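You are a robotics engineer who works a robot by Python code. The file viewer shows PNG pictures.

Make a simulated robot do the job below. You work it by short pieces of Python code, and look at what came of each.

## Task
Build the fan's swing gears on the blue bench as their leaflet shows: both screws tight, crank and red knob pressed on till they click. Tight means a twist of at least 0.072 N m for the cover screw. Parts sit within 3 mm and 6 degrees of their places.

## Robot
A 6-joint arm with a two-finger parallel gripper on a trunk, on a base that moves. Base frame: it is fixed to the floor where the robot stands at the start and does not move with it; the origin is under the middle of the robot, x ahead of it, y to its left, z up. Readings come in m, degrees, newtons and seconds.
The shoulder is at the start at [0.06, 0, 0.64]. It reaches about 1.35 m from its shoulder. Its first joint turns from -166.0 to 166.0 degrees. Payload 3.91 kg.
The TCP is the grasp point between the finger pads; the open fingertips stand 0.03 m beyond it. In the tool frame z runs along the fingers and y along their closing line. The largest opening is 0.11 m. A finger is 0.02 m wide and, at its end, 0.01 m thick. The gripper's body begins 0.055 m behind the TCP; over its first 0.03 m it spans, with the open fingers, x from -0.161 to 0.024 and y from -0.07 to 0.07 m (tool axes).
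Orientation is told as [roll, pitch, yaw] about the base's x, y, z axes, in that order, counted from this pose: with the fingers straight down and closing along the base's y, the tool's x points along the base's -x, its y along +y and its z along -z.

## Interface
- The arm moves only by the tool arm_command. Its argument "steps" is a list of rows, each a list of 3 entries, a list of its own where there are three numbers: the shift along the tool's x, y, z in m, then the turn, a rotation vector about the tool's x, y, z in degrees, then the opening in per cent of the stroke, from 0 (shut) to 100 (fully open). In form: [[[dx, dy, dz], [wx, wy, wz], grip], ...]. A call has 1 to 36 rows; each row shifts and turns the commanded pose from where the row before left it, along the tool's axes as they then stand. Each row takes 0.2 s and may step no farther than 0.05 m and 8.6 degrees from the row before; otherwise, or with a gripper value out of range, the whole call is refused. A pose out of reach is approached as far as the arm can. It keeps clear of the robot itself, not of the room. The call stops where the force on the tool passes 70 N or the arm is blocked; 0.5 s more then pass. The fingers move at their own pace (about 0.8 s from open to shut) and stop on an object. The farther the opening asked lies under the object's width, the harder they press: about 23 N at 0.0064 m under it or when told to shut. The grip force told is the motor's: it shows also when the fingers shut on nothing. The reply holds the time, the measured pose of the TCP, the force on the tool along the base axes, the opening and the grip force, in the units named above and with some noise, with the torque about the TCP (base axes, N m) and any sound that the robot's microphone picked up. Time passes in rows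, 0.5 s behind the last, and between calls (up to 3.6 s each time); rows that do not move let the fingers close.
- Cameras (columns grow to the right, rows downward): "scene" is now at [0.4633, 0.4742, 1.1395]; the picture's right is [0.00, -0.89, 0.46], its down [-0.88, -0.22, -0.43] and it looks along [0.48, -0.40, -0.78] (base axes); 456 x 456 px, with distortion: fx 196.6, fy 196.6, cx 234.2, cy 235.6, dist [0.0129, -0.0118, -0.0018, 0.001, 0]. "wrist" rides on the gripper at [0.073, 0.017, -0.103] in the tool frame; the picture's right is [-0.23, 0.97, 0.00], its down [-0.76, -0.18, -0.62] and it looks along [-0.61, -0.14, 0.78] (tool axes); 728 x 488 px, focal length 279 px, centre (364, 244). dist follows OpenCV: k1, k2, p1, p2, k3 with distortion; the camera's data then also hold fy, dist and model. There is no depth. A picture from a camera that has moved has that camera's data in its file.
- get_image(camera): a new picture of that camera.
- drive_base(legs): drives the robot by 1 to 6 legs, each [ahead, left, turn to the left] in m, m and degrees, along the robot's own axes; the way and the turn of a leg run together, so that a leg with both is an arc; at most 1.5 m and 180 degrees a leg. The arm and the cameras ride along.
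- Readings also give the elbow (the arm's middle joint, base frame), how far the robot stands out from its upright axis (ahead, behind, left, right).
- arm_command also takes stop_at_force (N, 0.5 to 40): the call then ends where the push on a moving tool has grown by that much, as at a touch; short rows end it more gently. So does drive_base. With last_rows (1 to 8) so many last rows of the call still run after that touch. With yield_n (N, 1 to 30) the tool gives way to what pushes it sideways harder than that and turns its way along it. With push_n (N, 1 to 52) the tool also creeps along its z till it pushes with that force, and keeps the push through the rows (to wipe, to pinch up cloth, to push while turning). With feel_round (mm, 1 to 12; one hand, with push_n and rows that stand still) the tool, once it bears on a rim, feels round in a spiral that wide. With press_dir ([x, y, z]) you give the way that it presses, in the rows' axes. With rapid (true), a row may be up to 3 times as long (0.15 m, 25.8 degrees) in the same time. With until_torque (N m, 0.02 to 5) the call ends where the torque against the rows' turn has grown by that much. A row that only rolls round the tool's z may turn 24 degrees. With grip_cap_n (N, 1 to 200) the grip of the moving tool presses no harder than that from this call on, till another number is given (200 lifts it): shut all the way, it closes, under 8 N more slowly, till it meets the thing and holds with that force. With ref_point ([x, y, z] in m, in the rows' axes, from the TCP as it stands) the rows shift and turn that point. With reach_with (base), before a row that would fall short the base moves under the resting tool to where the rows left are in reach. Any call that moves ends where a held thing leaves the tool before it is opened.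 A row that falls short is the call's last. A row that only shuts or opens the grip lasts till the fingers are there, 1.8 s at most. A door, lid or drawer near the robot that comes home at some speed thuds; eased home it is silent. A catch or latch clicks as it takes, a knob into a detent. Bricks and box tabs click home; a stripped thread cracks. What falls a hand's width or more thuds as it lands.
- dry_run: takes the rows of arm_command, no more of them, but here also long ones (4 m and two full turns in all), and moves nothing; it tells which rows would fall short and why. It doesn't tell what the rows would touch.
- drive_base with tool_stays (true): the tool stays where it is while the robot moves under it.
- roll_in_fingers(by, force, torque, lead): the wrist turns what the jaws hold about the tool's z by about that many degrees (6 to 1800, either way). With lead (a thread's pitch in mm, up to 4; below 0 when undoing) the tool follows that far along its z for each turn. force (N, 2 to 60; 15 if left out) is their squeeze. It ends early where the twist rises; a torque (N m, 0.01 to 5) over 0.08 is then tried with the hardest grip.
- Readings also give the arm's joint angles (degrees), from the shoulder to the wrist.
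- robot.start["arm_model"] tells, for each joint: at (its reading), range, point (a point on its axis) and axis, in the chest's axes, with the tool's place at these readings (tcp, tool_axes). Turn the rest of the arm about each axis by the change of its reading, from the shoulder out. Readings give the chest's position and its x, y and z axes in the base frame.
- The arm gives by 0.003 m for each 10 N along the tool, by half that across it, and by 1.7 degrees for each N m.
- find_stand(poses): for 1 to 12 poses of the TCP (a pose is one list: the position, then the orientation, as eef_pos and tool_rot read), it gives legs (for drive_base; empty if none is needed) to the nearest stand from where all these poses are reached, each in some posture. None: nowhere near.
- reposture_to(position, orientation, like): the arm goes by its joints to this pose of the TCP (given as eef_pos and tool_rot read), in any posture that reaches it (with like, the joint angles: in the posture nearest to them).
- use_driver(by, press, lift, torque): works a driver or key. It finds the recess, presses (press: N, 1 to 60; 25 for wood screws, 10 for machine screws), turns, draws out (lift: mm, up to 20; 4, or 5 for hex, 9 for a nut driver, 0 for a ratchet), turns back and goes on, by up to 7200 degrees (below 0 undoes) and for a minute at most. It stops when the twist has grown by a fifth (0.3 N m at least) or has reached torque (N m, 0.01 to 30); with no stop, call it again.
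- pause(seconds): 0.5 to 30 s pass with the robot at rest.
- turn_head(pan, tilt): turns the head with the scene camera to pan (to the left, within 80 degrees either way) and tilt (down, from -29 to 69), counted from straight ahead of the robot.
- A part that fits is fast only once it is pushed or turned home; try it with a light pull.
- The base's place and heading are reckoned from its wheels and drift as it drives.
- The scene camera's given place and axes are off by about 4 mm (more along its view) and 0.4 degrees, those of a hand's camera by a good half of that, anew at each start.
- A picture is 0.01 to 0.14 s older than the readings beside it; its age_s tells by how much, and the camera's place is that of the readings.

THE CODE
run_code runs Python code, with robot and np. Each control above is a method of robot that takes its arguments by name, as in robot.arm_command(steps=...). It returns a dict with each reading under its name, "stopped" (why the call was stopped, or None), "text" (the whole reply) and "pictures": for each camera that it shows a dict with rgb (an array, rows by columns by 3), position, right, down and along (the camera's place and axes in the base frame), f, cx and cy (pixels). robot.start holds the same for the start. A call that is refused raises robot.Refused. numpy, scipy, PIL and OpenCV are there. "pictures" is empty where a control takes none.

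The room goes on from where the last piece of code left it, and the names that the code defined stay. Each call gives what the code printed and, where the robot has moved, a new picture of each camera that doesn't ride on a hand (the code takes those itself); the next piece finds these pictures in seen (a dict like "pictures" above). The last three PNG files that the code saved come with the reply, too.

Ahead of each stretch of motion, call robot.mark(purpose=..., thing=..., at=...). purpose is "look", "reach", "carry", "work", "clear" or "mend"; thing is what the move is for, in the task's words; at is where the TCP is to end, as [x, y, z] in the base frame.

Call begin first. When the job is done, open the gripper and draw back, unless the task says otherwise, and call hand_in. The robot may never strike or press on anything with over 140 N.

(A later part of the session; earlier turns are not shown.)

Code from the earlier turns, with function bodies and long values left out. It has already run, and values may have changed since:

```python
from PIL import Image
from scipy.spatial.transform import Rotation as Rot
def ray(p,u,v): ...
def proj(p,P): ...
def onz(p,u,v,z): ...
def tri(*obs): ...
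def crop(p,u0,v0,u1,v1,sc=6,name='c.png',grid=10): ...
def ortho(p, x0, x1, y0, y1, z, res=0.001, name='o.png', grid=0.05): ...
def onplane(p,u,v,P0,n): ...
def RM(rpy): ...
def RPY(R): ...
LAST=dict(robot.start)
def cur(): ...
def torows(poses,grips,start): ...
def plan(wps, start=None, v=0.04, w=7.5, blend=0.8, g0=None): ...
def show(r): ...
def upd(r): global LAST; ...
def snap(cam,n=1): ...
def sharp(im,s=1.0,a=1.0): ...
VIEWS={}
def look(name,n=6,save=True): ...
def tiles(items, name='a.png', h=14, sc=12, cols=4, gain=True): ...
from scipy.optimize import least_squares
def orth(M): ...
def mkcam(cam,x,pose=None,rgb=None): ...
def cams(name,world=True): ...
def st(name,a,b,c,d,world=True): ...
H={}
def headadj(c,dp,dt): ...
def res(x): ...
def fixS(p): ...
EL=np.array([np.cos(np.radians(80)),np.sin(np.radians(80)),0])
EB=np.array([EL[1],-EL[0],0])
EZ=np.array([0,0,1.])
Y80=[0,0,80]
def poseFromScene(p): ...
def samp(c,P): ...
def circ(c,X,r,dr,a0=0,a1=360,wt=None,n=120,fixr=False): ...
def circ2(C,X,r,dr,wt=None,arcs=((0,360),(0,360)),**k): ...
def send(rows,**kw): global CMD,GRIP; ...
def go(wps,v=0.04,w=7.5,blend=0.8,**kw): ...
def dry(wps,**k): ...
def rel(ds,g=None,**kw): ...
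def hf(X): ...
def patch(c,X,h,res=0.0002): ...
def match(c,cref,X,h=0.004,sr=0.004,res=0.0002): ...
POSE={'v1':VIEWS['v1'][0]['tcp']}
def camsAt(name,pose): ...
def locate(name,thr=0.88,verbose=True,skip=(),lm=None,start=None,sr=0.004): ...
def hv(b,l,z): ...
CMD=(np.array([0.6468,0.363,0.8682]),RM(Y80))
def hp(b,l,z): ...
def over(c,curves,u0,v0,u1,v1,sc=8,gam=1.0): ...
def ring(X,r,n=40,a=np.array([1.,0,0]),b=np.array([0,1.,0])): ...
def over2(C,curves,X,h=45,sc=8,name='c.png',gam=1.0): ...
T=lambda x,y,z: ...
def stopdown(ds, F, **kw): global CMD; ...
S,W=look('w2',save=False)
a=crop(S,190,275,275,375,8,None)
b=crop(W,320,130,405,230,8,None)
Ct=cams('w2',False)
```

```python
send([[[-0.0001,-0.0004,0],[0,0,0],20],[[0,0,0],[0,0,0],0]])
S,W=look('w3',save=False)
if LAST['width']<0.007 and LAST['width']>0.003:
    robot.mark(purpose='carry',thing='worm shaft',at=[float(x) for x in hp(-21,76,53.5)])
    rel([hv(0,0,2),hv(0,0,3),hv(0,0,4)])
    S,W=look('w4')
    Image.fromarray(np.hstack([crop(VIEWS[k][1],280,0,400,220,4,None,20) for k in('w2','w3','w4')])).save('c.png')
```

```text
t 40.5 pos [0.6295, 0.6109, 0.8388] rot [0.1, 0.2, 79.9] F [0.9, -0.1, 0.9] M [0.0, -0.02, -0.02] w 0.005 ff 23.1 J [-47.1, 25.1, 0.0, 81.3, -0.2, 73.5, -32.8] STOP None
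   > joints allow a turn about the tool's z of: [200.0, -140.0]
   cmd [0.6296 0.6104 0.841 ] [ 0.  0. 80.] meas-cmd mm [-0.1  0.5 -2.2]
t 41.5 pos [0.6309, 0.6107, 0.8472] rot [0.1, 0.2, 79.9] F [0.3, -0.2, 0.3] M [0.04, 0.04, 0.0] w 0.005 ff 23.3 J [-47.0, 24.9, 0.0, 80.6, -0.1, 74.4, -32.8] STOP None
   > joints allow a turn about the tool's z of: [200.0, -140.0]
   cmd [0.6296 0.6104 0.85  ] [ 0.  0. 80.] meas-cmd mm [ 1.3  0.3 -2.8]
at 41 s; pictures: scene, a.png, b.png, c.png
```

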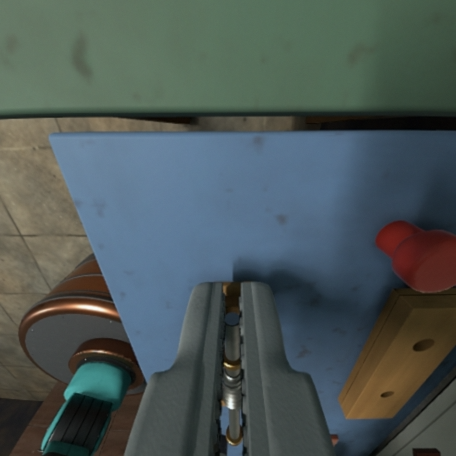

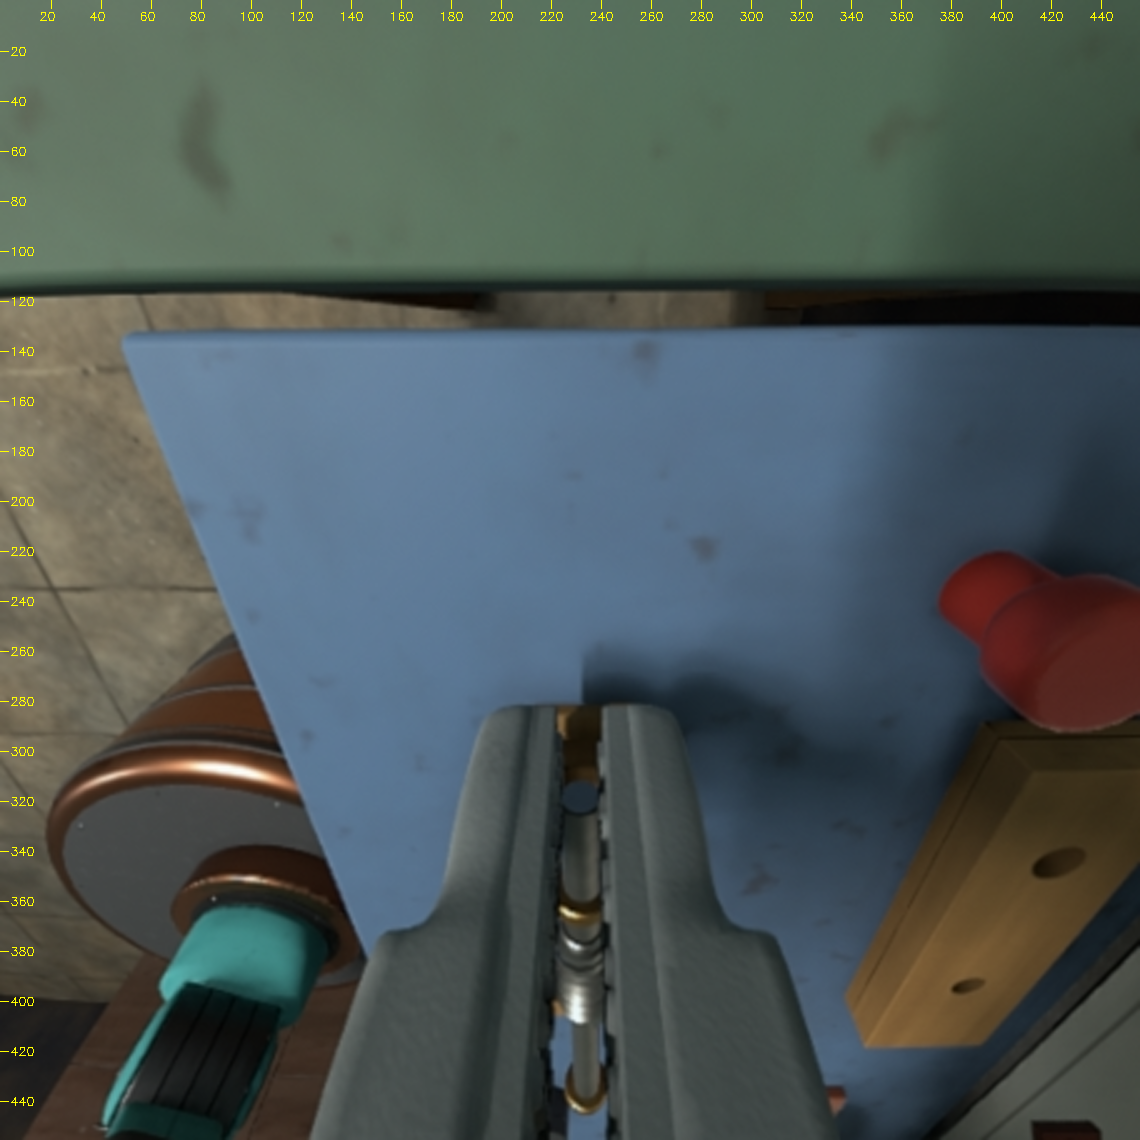

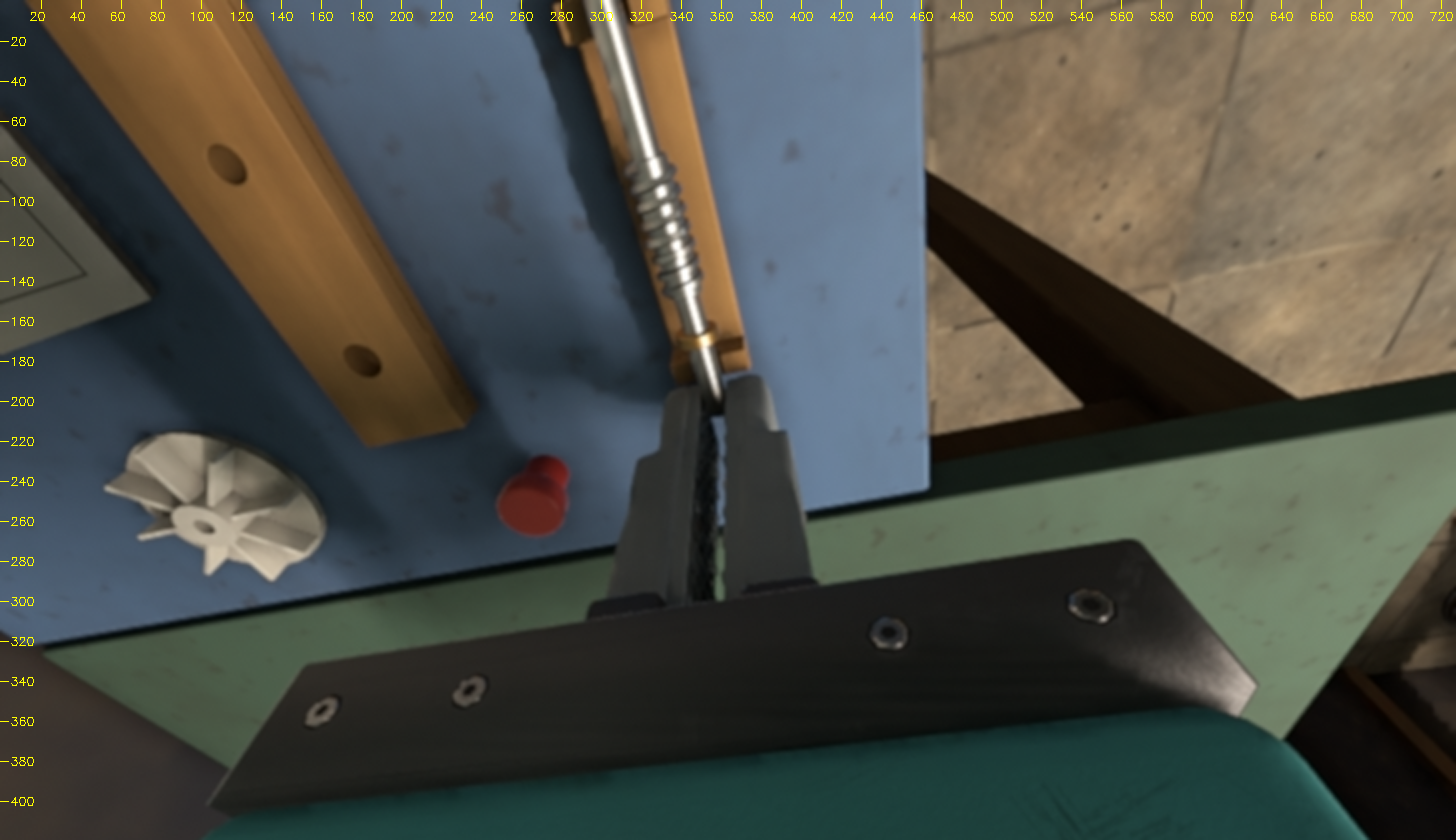

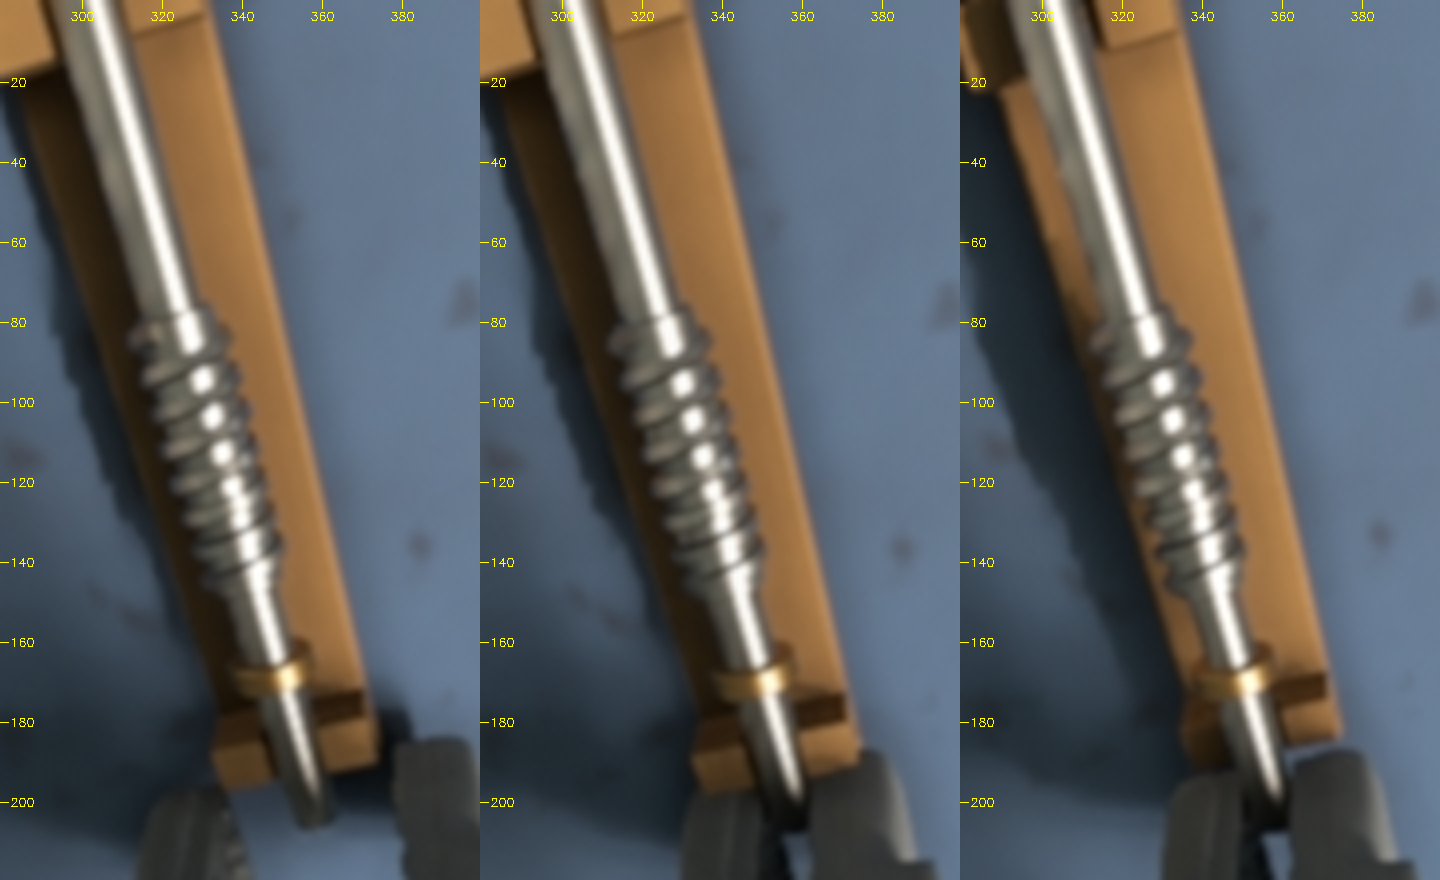

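```python
p=CMD[0]
go([([p[0],p[1],0.883],Y80,0),(hp(-21.6,75.5,84),Y80,0),(hp(-21.6,75.5,70),Y80,0)],v=0.02,blend=0.9)
S,W=look('w5')
pose=locate('w5');C=camsAt('w5',pose)
a=crop(S,205,300,260,456,7,None);b=crop(W,290,60,390,216,7,None)
Image.fromarray((255*(np.hstack([a,b])/255.)**0.8).astype('u1')).save('c.png')
```

```text
t 44.3 pos [0.64, 0.4415, 0.8675] rot [0.1, 0.1, 79.9] F [-0.6, -1.1, -0.7] M [-0.02, 0.0, 0.01] w 0.005 ff 22.7 J [-37.4, 14.4, 0.0, 93.8, -0.1, 71.8, -42.4] STOP None
   > joints allow a turn about the tool's z of: [210.0, -130.0]
   cmd [0.6383 0.443  0.87  ] [ 0.  0. 80.] meas-cmd mm [ 1.7 -1.5 -2.5]
w5 n [1, 1] med px 0.56 bad [('bossL', 1, 1.0)] corr [ 0.02  2.62 -0.28  0.01  0.    0.01]
  tcp in housing frame [-20.14  76.94  67.22] rpy [ 0.1   0.09 79.91]
at 44 s; pictures: scene, a.png, b.png, c.png
```

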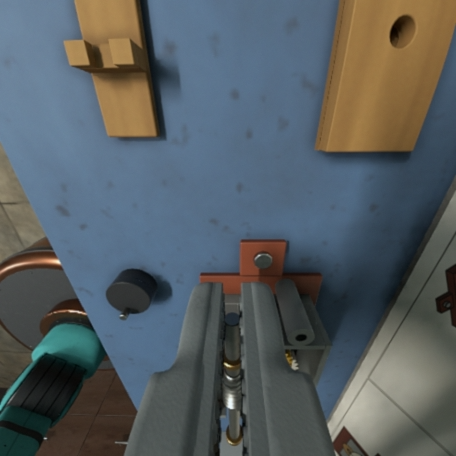

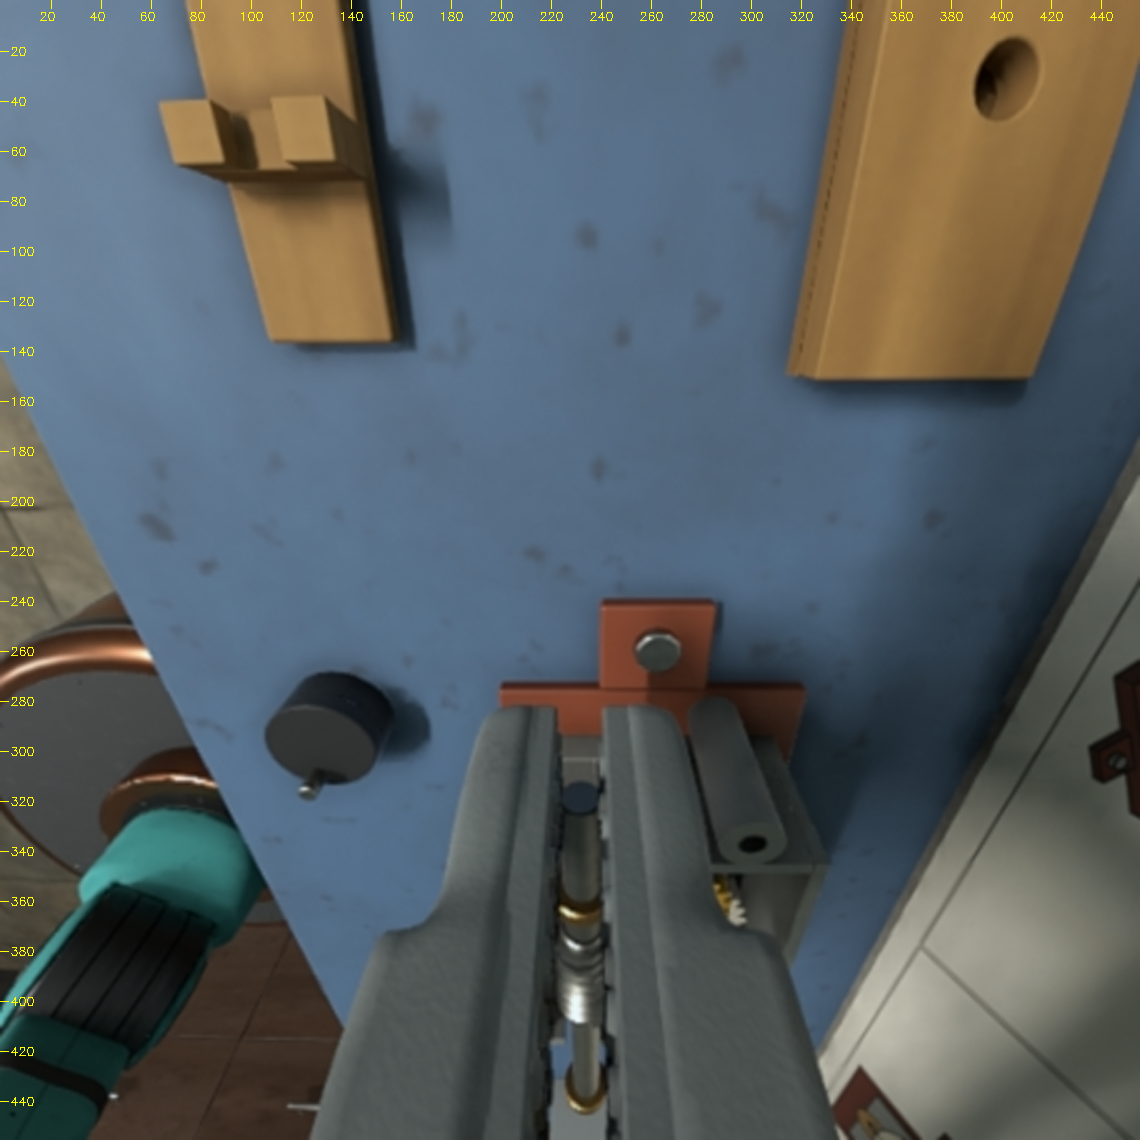

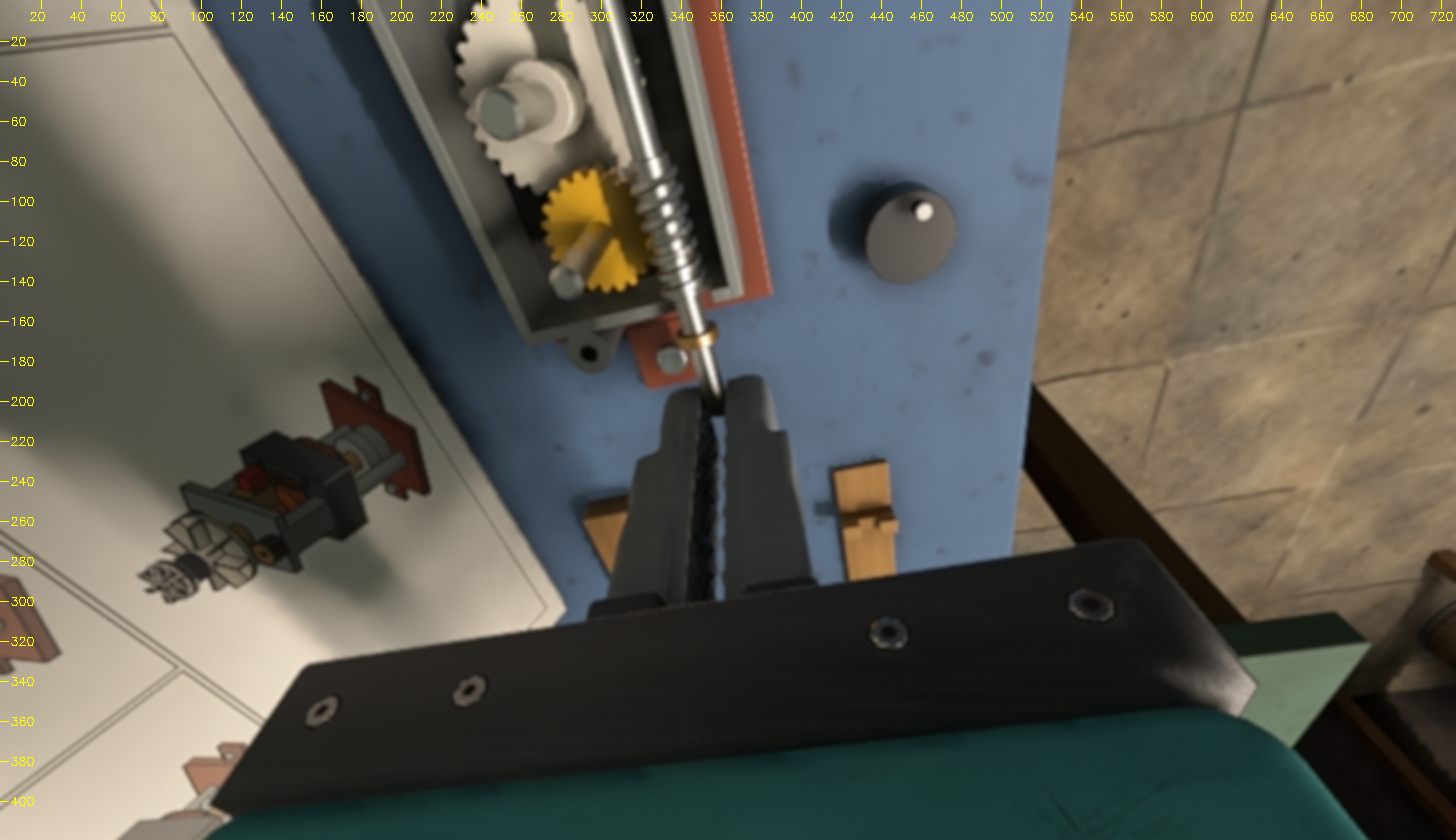

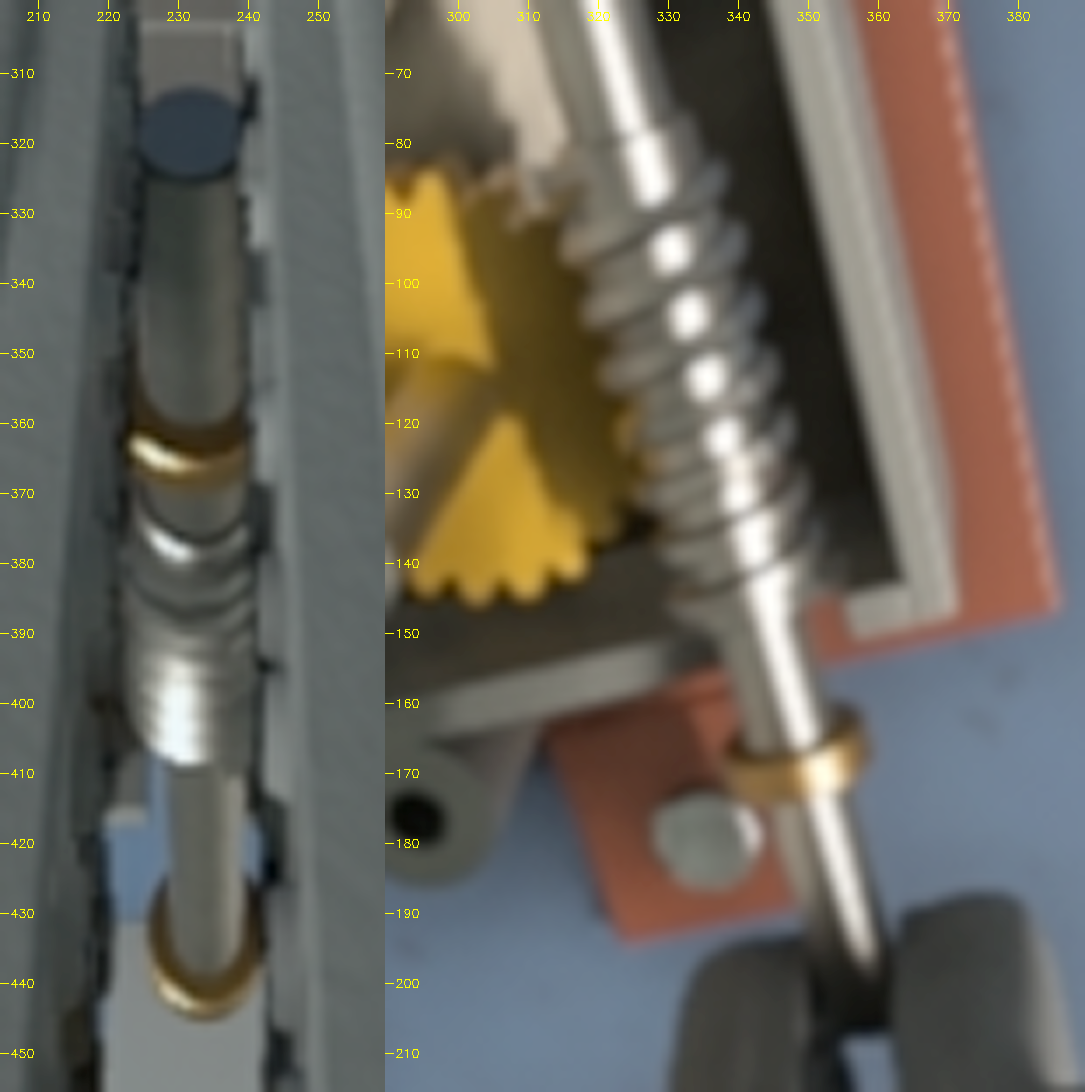

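```python
def locman(name,obs,sg=0.5):
    p0,Rr=VIEWS[name][0]['tcp']
    mk=lambda x:(p0+x[:3]*1e-3,Rot.from_rotvec(x[3:],degrees=True).as_matrix()@Rr)
    def rs(x):
        C=camsAt(name,mk(x));return np.concatenate([(proj(C[k],H[n] if isinstance(n,str) else n)-[u,v])/sg for n,k,u,v in obs]+[x/np.array([5,5,5,.3,.3,.3])])
    f=least_squares(rs,np.zeros(6),loss='soft_l1');pose=mk(f.x);POSE[name]=pose
    print((np.linalg.norm(f.fun[:-6].reshape(-1,2),axis=1)*sg).round(1),f.x.round(2));print('  tcp',hf(pose[0]).round(2),RPY(pose[1]).round(2));return pose
pose=locman('w5',[('bossL',0,300.5,336.7),('LB',0,331,345),('tLF',0,240,240.5),('tLB',0,285.5,240.5),('boltL',0,262.5,260.5),('pLF',0,199.5,274),('pLB',0,321.5,274),('slotR1',0,225.3,417.3),('pin',0,122.3,316.5),
 ('bossL',1,294.3,176.2),('LB',1,262,171.5),('LF',1,371.7,147.6),('slotL1',1,356.3,151),('boltL',1,335.5,179.5),('tLB',1,323,194),('pin',1,461.7,105)])
C=camsAt('w5',pose)
cl=tri((C[0],231.7,356.5),(C[1],348.4,166.6));print('collarL',hf(cl[0]),cl[1])
print('collarR',hf(onplane(C[0],233.7,434.6,cl[0]-EL*0.081,EL)))
print('shaft at image top',hf(onz(C[1],300.5,5,cl[0][2])))
slots=[np.linspace(hp(b,l,35.2),hp(b,l,25),6) for b in(-24.5,-17.6) for l in(47.4,-27.1)]
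axis=[np.linspace(T(3,s,25),T(112,s-0.6,25),30) for s in(-3,3)]
a=over(C[0],slots+axis,205,300,260,456,7,0.8);b=over(C[1],slots+axis,270,0,390,156,7,0.8)
Image.fromarray(np.hstack([a,b])).save('c.png')
```

```text
[0.8 1.3 2.  1.1 0.3 3.1 3.5 0.4 0.6 0.2 1.4 0.2 0.4 0.5 0.3 0.6] [0.4  2.29 0.23 0.09 0.06 0.2 ]
  tcp [-19.7   76.68  67.73] [ 0.17  0.02 80.1 ]
collarL [-19.7418  51.1335  43.0631] [0.02, 0.02]
collarR [-19.0011 -29.8665  42.8207]
shaft at image top [-18.7693  -9.4687  43.0631]
at 44 s; pictures: c.png
```

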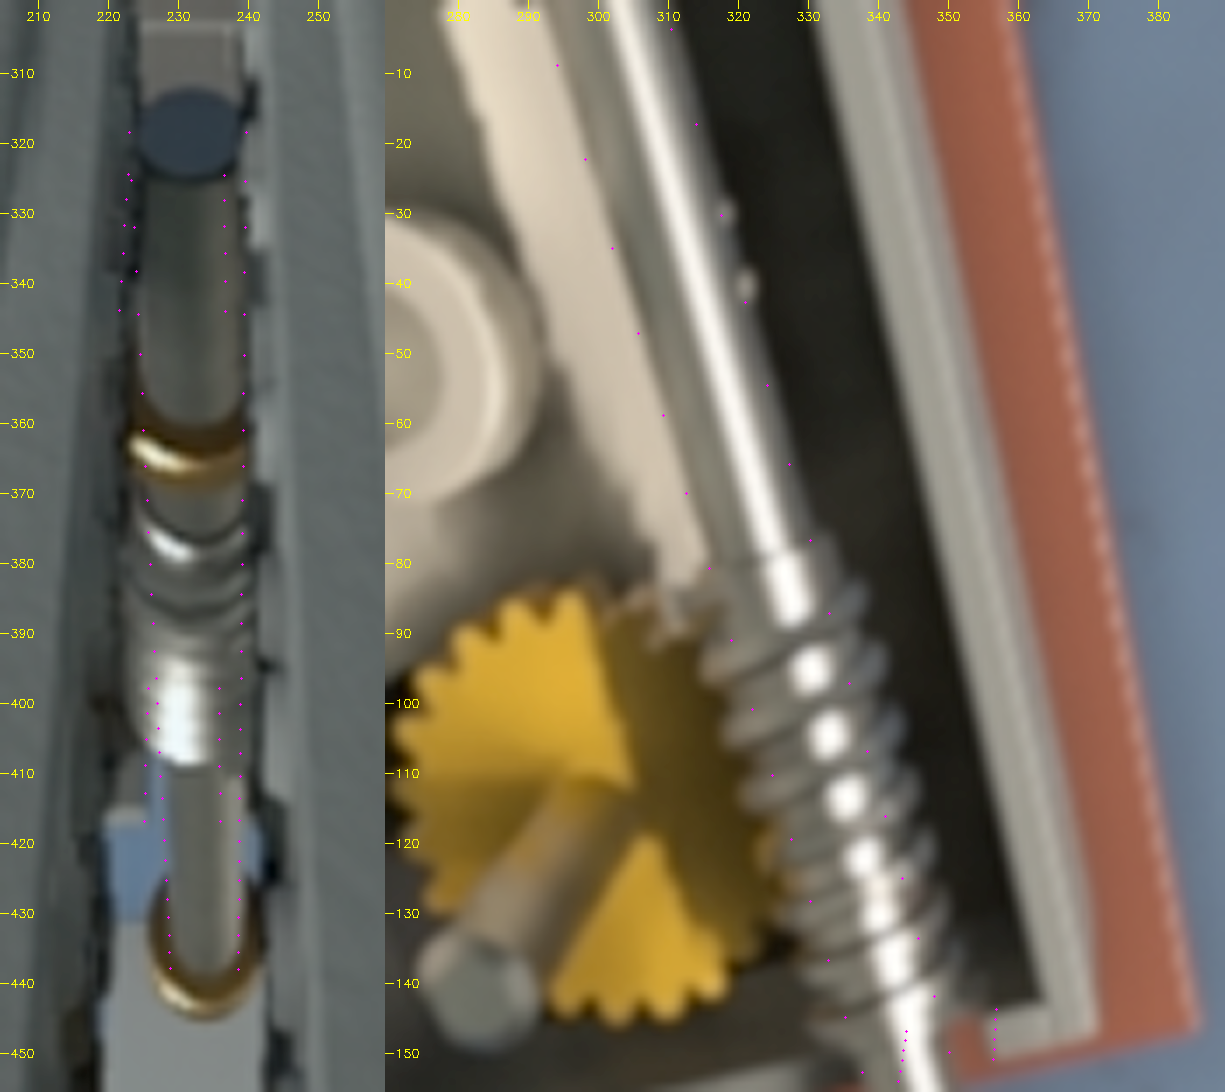

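```python
go([(CMD[0]+hv(-1.05,-0.45,-3.5)*1e-3,[0,0,79.45],0)],v=0.003)
S,W=look('w6',save=False)
Cr=camsAt('w5',POSE['w5'])
H2={n:(H[n] if n not in('pLF','pLB','tLF','tLB') else None) for n in H}
for n,uv in dict(tLF=(240,240.5),tLB=(285.5,240.5),pLF=(199.5,274),pLB=(321.5,274)).items(): H2[n]=onz(Cr[0],*uv,H[n][2])
LM5=[(n,H2[n],0,Cr[0]) for n in('bossL','LB','tLF','tLB','boltL','pLB','pin')]+[(n,H[n],1,Cr[1]) for n in('bossL','LB','LF','tLB','pin','boltL')]+[('wtop',onz(Cr[1],249,56,0.857),1,Cr[1])]+[('s',onz(Cr[0],u,v,z),0,Cr[0]) for u,v,z in((82.5,226,.8),(234,94,.8),(108,135,.804),(412,150,.811))]
pose=locate('w6',lm=LM5,thr=0.8);C=camsAt('w6',pose)
cl=tri((C[0],231.7,356.5),(C[1],348.4,166.6));print('collarL',hf(cl[0]),cl[1])
print('collarR',hf(onplane(C[0],233.7,434.6,cl[0]-EL*0.081,EL)))
axis=[np.linspace(T(3,s,25),T(112,s-0.6,25),30) for s in(-3,3)]
a=over(C[0],slots+axis,205,300,260,456,7,0.8);b=over(C[1],slots+axis,270,0,390,156,7,0.8)
Image.fromarray(np.hstack([a,b])).save('c.png')
```

```text
t 45.2 pos [0.6383, 0.4423, 0.8663] rot [0.1, 0.2, 79.9] F [-0.4, -0.7, 0.2] M [0.03, 0.03, 0.01] w 0.005 ff 23.3 J [-37.5, 14.3, 0.0, 94.1, -0.1, 71.5, -42.3] STOP None
   > joints allow a turn about the tool's z of: [210.0, -130.0]
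   cmd [0.6372 0.4427 0.8665] [ 0.    0.   79.45] meas-cmd mm [ 1.1 -0.4 -0.2]
w6 n [11, 7] med px 0.14 bad [('LB', 0, 1.3)] corr [ 0.03  1.4  -0.48  0.22  0.02  0.21]
  tcp in housing frame [-21.73  76.23  65.82] rpy [ 0.16 -0.01 80.11]
collarL [-21.7535  50.698   41.1429] [0.02, 0.02]
collarR [-20.9853 -30.302   40.8538]
at 45 s; pictures: scene, c.png
```

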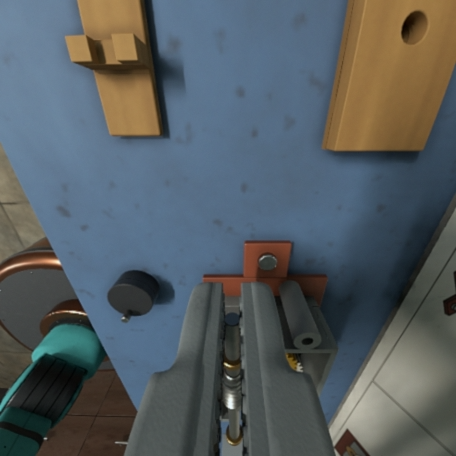

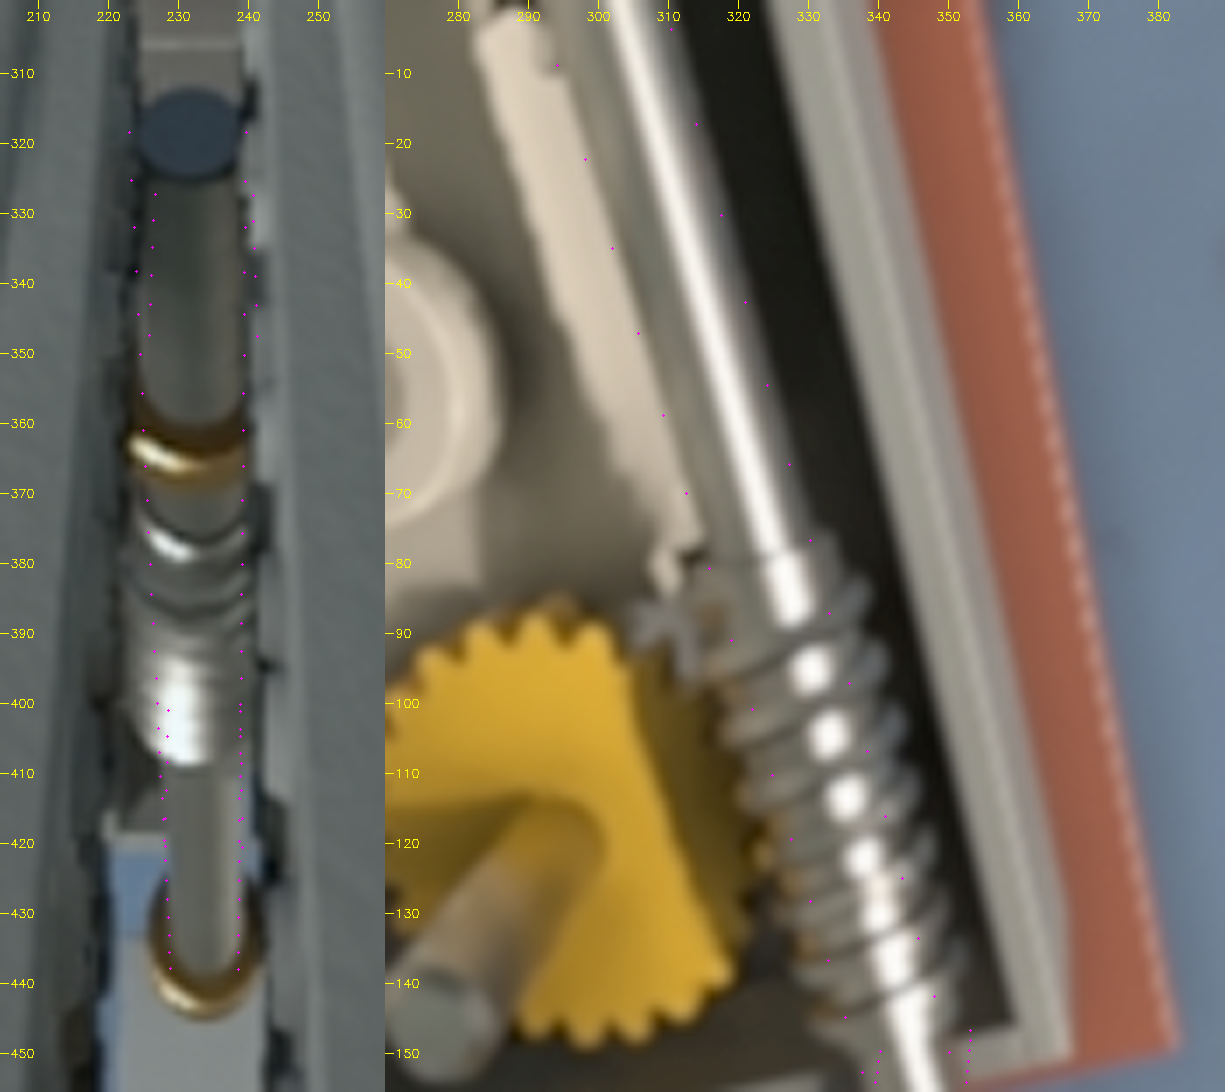

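```python
def chk(name):
    global pose,C,S,W
    S,W=look(name,save=False);pose=locate(name,lm=LM5,thr=0.75);C=camsAt(name,pose)
    print('collarL',hf(T(25.5,0,24.7)),'collarR',hf(T(106.5,-0.6,24.7)))
    axis=[np.linspace(T(3,s,25),T(112,s-0.6,25),30) for s in(-3,3)]
    a=over(C[0],slots+axis,205,300,260,456,7,0.8);b=over(C[1],slots+axis,250,54,390,210,7,0.8)
    Image.fromarray(np.hstack([a,b])).save('c.png')
rel([hv(0.35,0,-2),hv(0,0,-2.5),hv(0,0,-2.5)],stop_at_force=2.5)
chk('w7')
```

```text
t 46.2 pos [0.6379, 0.4432, 0.8579] rot [0.1, 0.2, 79.9] F [0.7, 0.1, -0.8] M [0.0, -0.01, 0.03] w 0.005 ff 23.2 J [-37.5, 14.5, 0.0, 94.7, -0.1, 70.7, -42.4] STOP None
   > joints allow a turn about the tool's z of: [210.0, -130.0]
   cmd [0.6376 0.4426 0.8595] [ 0.    0.   79.45] meas-cmd mm [ 0.3  0.6 -1.6]
w7 n [10, 7] med px 0.29 bad [('boltL', 1, 0.9)] corr [ 0.49  0.38 -0.04  0.17 -0.01  0.23]
  tcp in housing frame [-21.65  76.12  57.86] rpy [ 0.12  0.03 80.13]
collarL [-21.64    50.6064  33.1783] collarR [-20.8511 -30.392   33.2241]
at 46 s; pictures: scene, c.png
```

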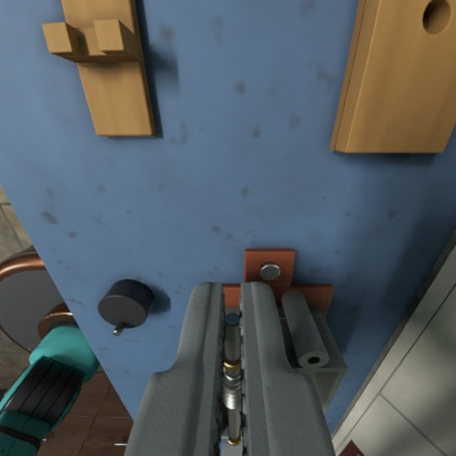

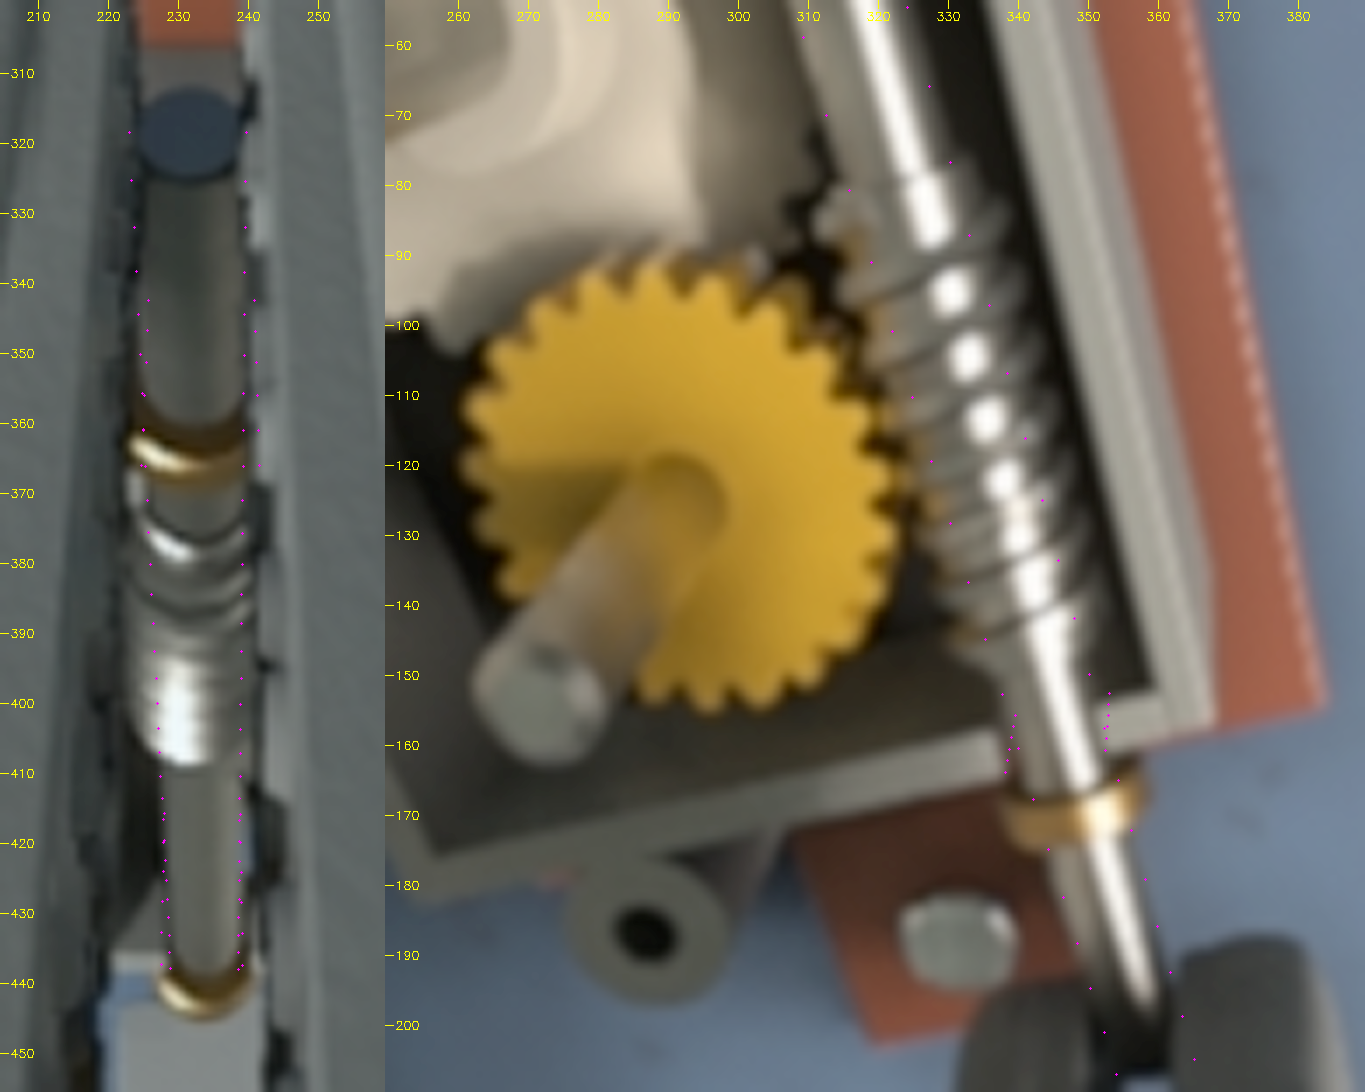

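```python
stopdown([hv(0.2,0,-2)]+[hv(0,0,-1.5)]*4,2.5)
chk('w8')
```

```text
t 47.7 pos [0.6394, 0.4415, 0.8533] rot [0.0, 0.2, 79.6] F [0.9, -0.6, 0.1] M [0.01, -0.06, 0.04] w 0.005 ff 22.9 J [-37.5, 14.6, 0.0, 95.0, -0.2, 70.4, -41.9] STOP stopped in row 5: the force on the tool changed by as much as was asked; the commanded pose now lies on the row's line, as far along as the tool got
   > joints allow a turn about the tool's z of: [210.0, -130.0]
   > stopped in row 5: the force on the tool changed by as much as was asked; the commanded pose now lies on the row's line, as far along as the tool got
   cmd [0.6378 0.4426 0.8515] [ 0.    0.   79.45] meas-cmd mm [ 1.6 -1.1  1.8]
w8 n [10, 6] med px 0.33 bad [('bossL', 0, 1.0), ('LB', 0, 2.3), ('pLB', 0, 0.9)] corr [-1.04  2.18  0.3   0.14  0.06  0.1 ]
  tcp in housing frame [-21.69  76.21  53.6 ] rpy [ 0.09  0.08 79.7 ]
collarL [-21.8606  50.6814  28.9387] collarR [-21.6835 -30.3205  29.0451]
at 48 s; pictures: scene, c.png
```

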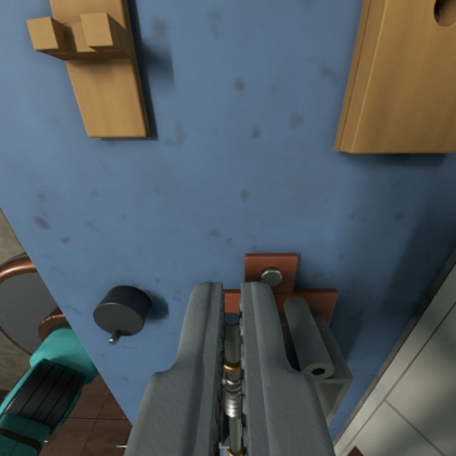

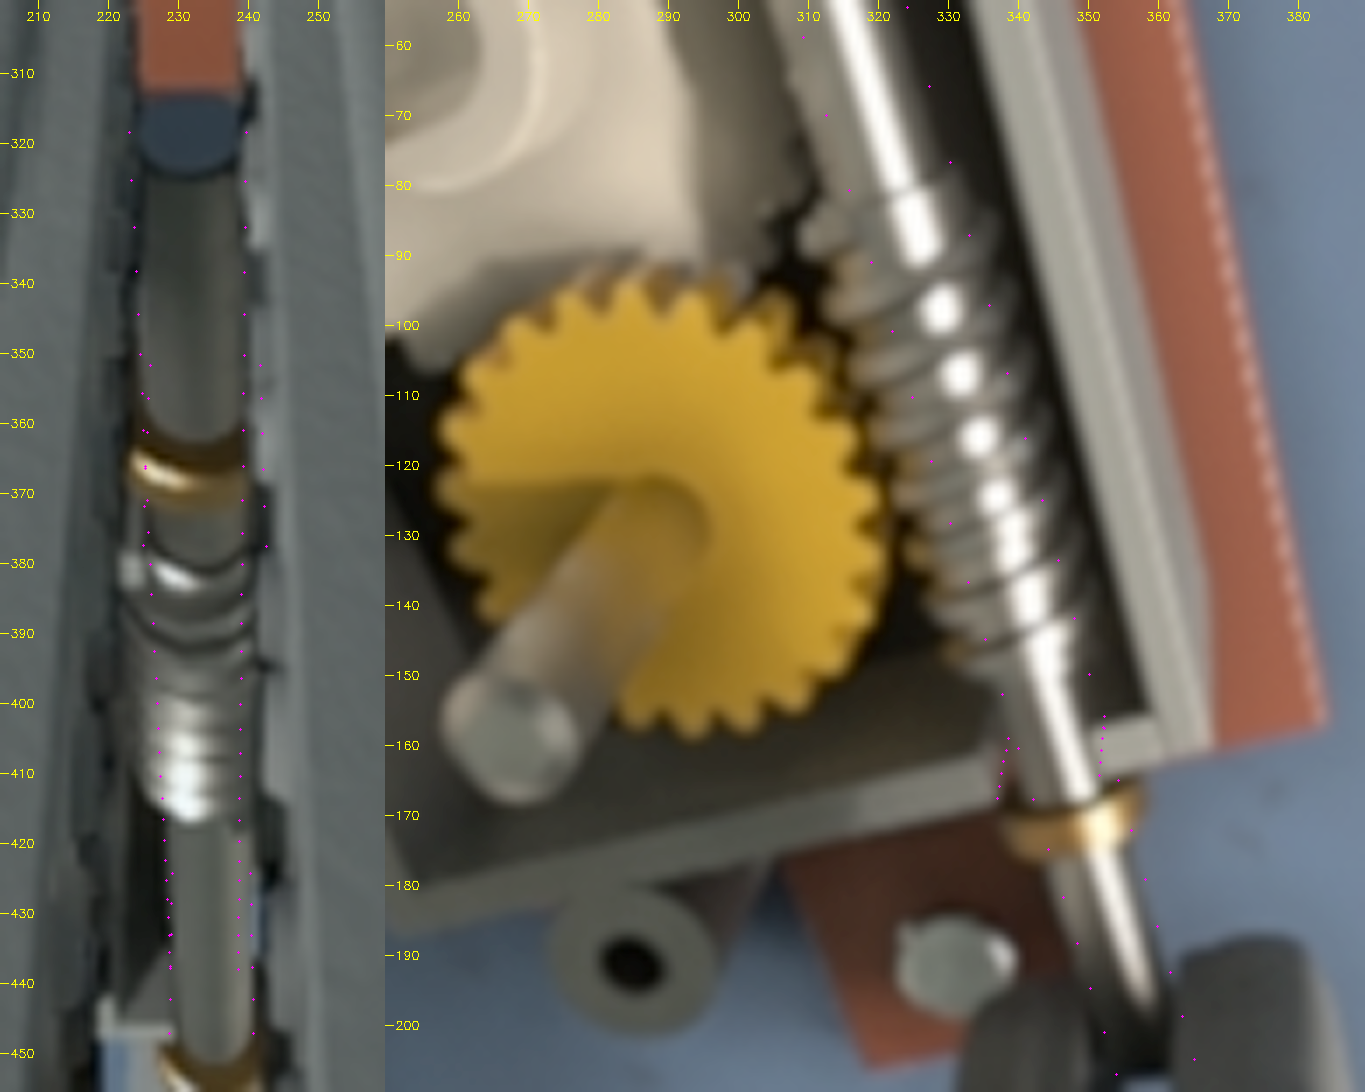

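```python
robot.mark(purpose='clear',thing='worm shaft',at=[float(x) for x in hp(-15,15,112)])
p=CMD[0]
send([[[0,0,0],[0,0,0],25]]+plan([([p[0],p[1],0.912],Y80,25),(hp(-15,15,114),Y80,55)],CMD,0.025,blend=0.6)[0])
S,W=look('w9');pose=locate('w9');C=camsAt('w9',pose)
cv=[ring(hp(-21.05,l,28.2),0.005,24,EB,EZ) for l in(50.6,-30.3)]+[ring(hp(-21.05,l,28.2),0.003,12,EB,EZ) for l in(73,-36)]+[ring(hp(-2.3,26.5,66.7),0.0024,12),ring(hp(0.5,0.2,57),0.0032,12)]
a=over(C[0],cv,190,130,320,330,6);b=over(C[1],cv,275,60,405,260,6)
Image.fromarray(np.hstack([a,b])).save('c.png')
```

```text
t 49.7 pos [0.6342, 0.3833, 0.9128] rot [-0.4, 0.3, 80.0] F [-0.7, -0.7, 0.0] M [0.03, -0.02, -0.01] w 0.0609 ff 0.0 J [-33.9, 9.7, 0.0, 95.2, -0.5, 74.9, -45.9] STOP None
   > joints allow a turn about the tool's z of: [210.0, -120.0]
   cmd [0.6343 0.3822 0.914 ] [ 0.  0. 80.] meas-cmd mm [-0.1  1.1 -1.2]
w9 n [9, 11] med px 0.13 bad [] corr [-0.41  1.2   0.17  0.08 -0.01  0.  ]
  tcp in housing frame [-15.92  17.14 112.97] rpy [-0.4   0.22 80.  ]
at 50 s; pictures: scene, a.png, b.png, c.png
```

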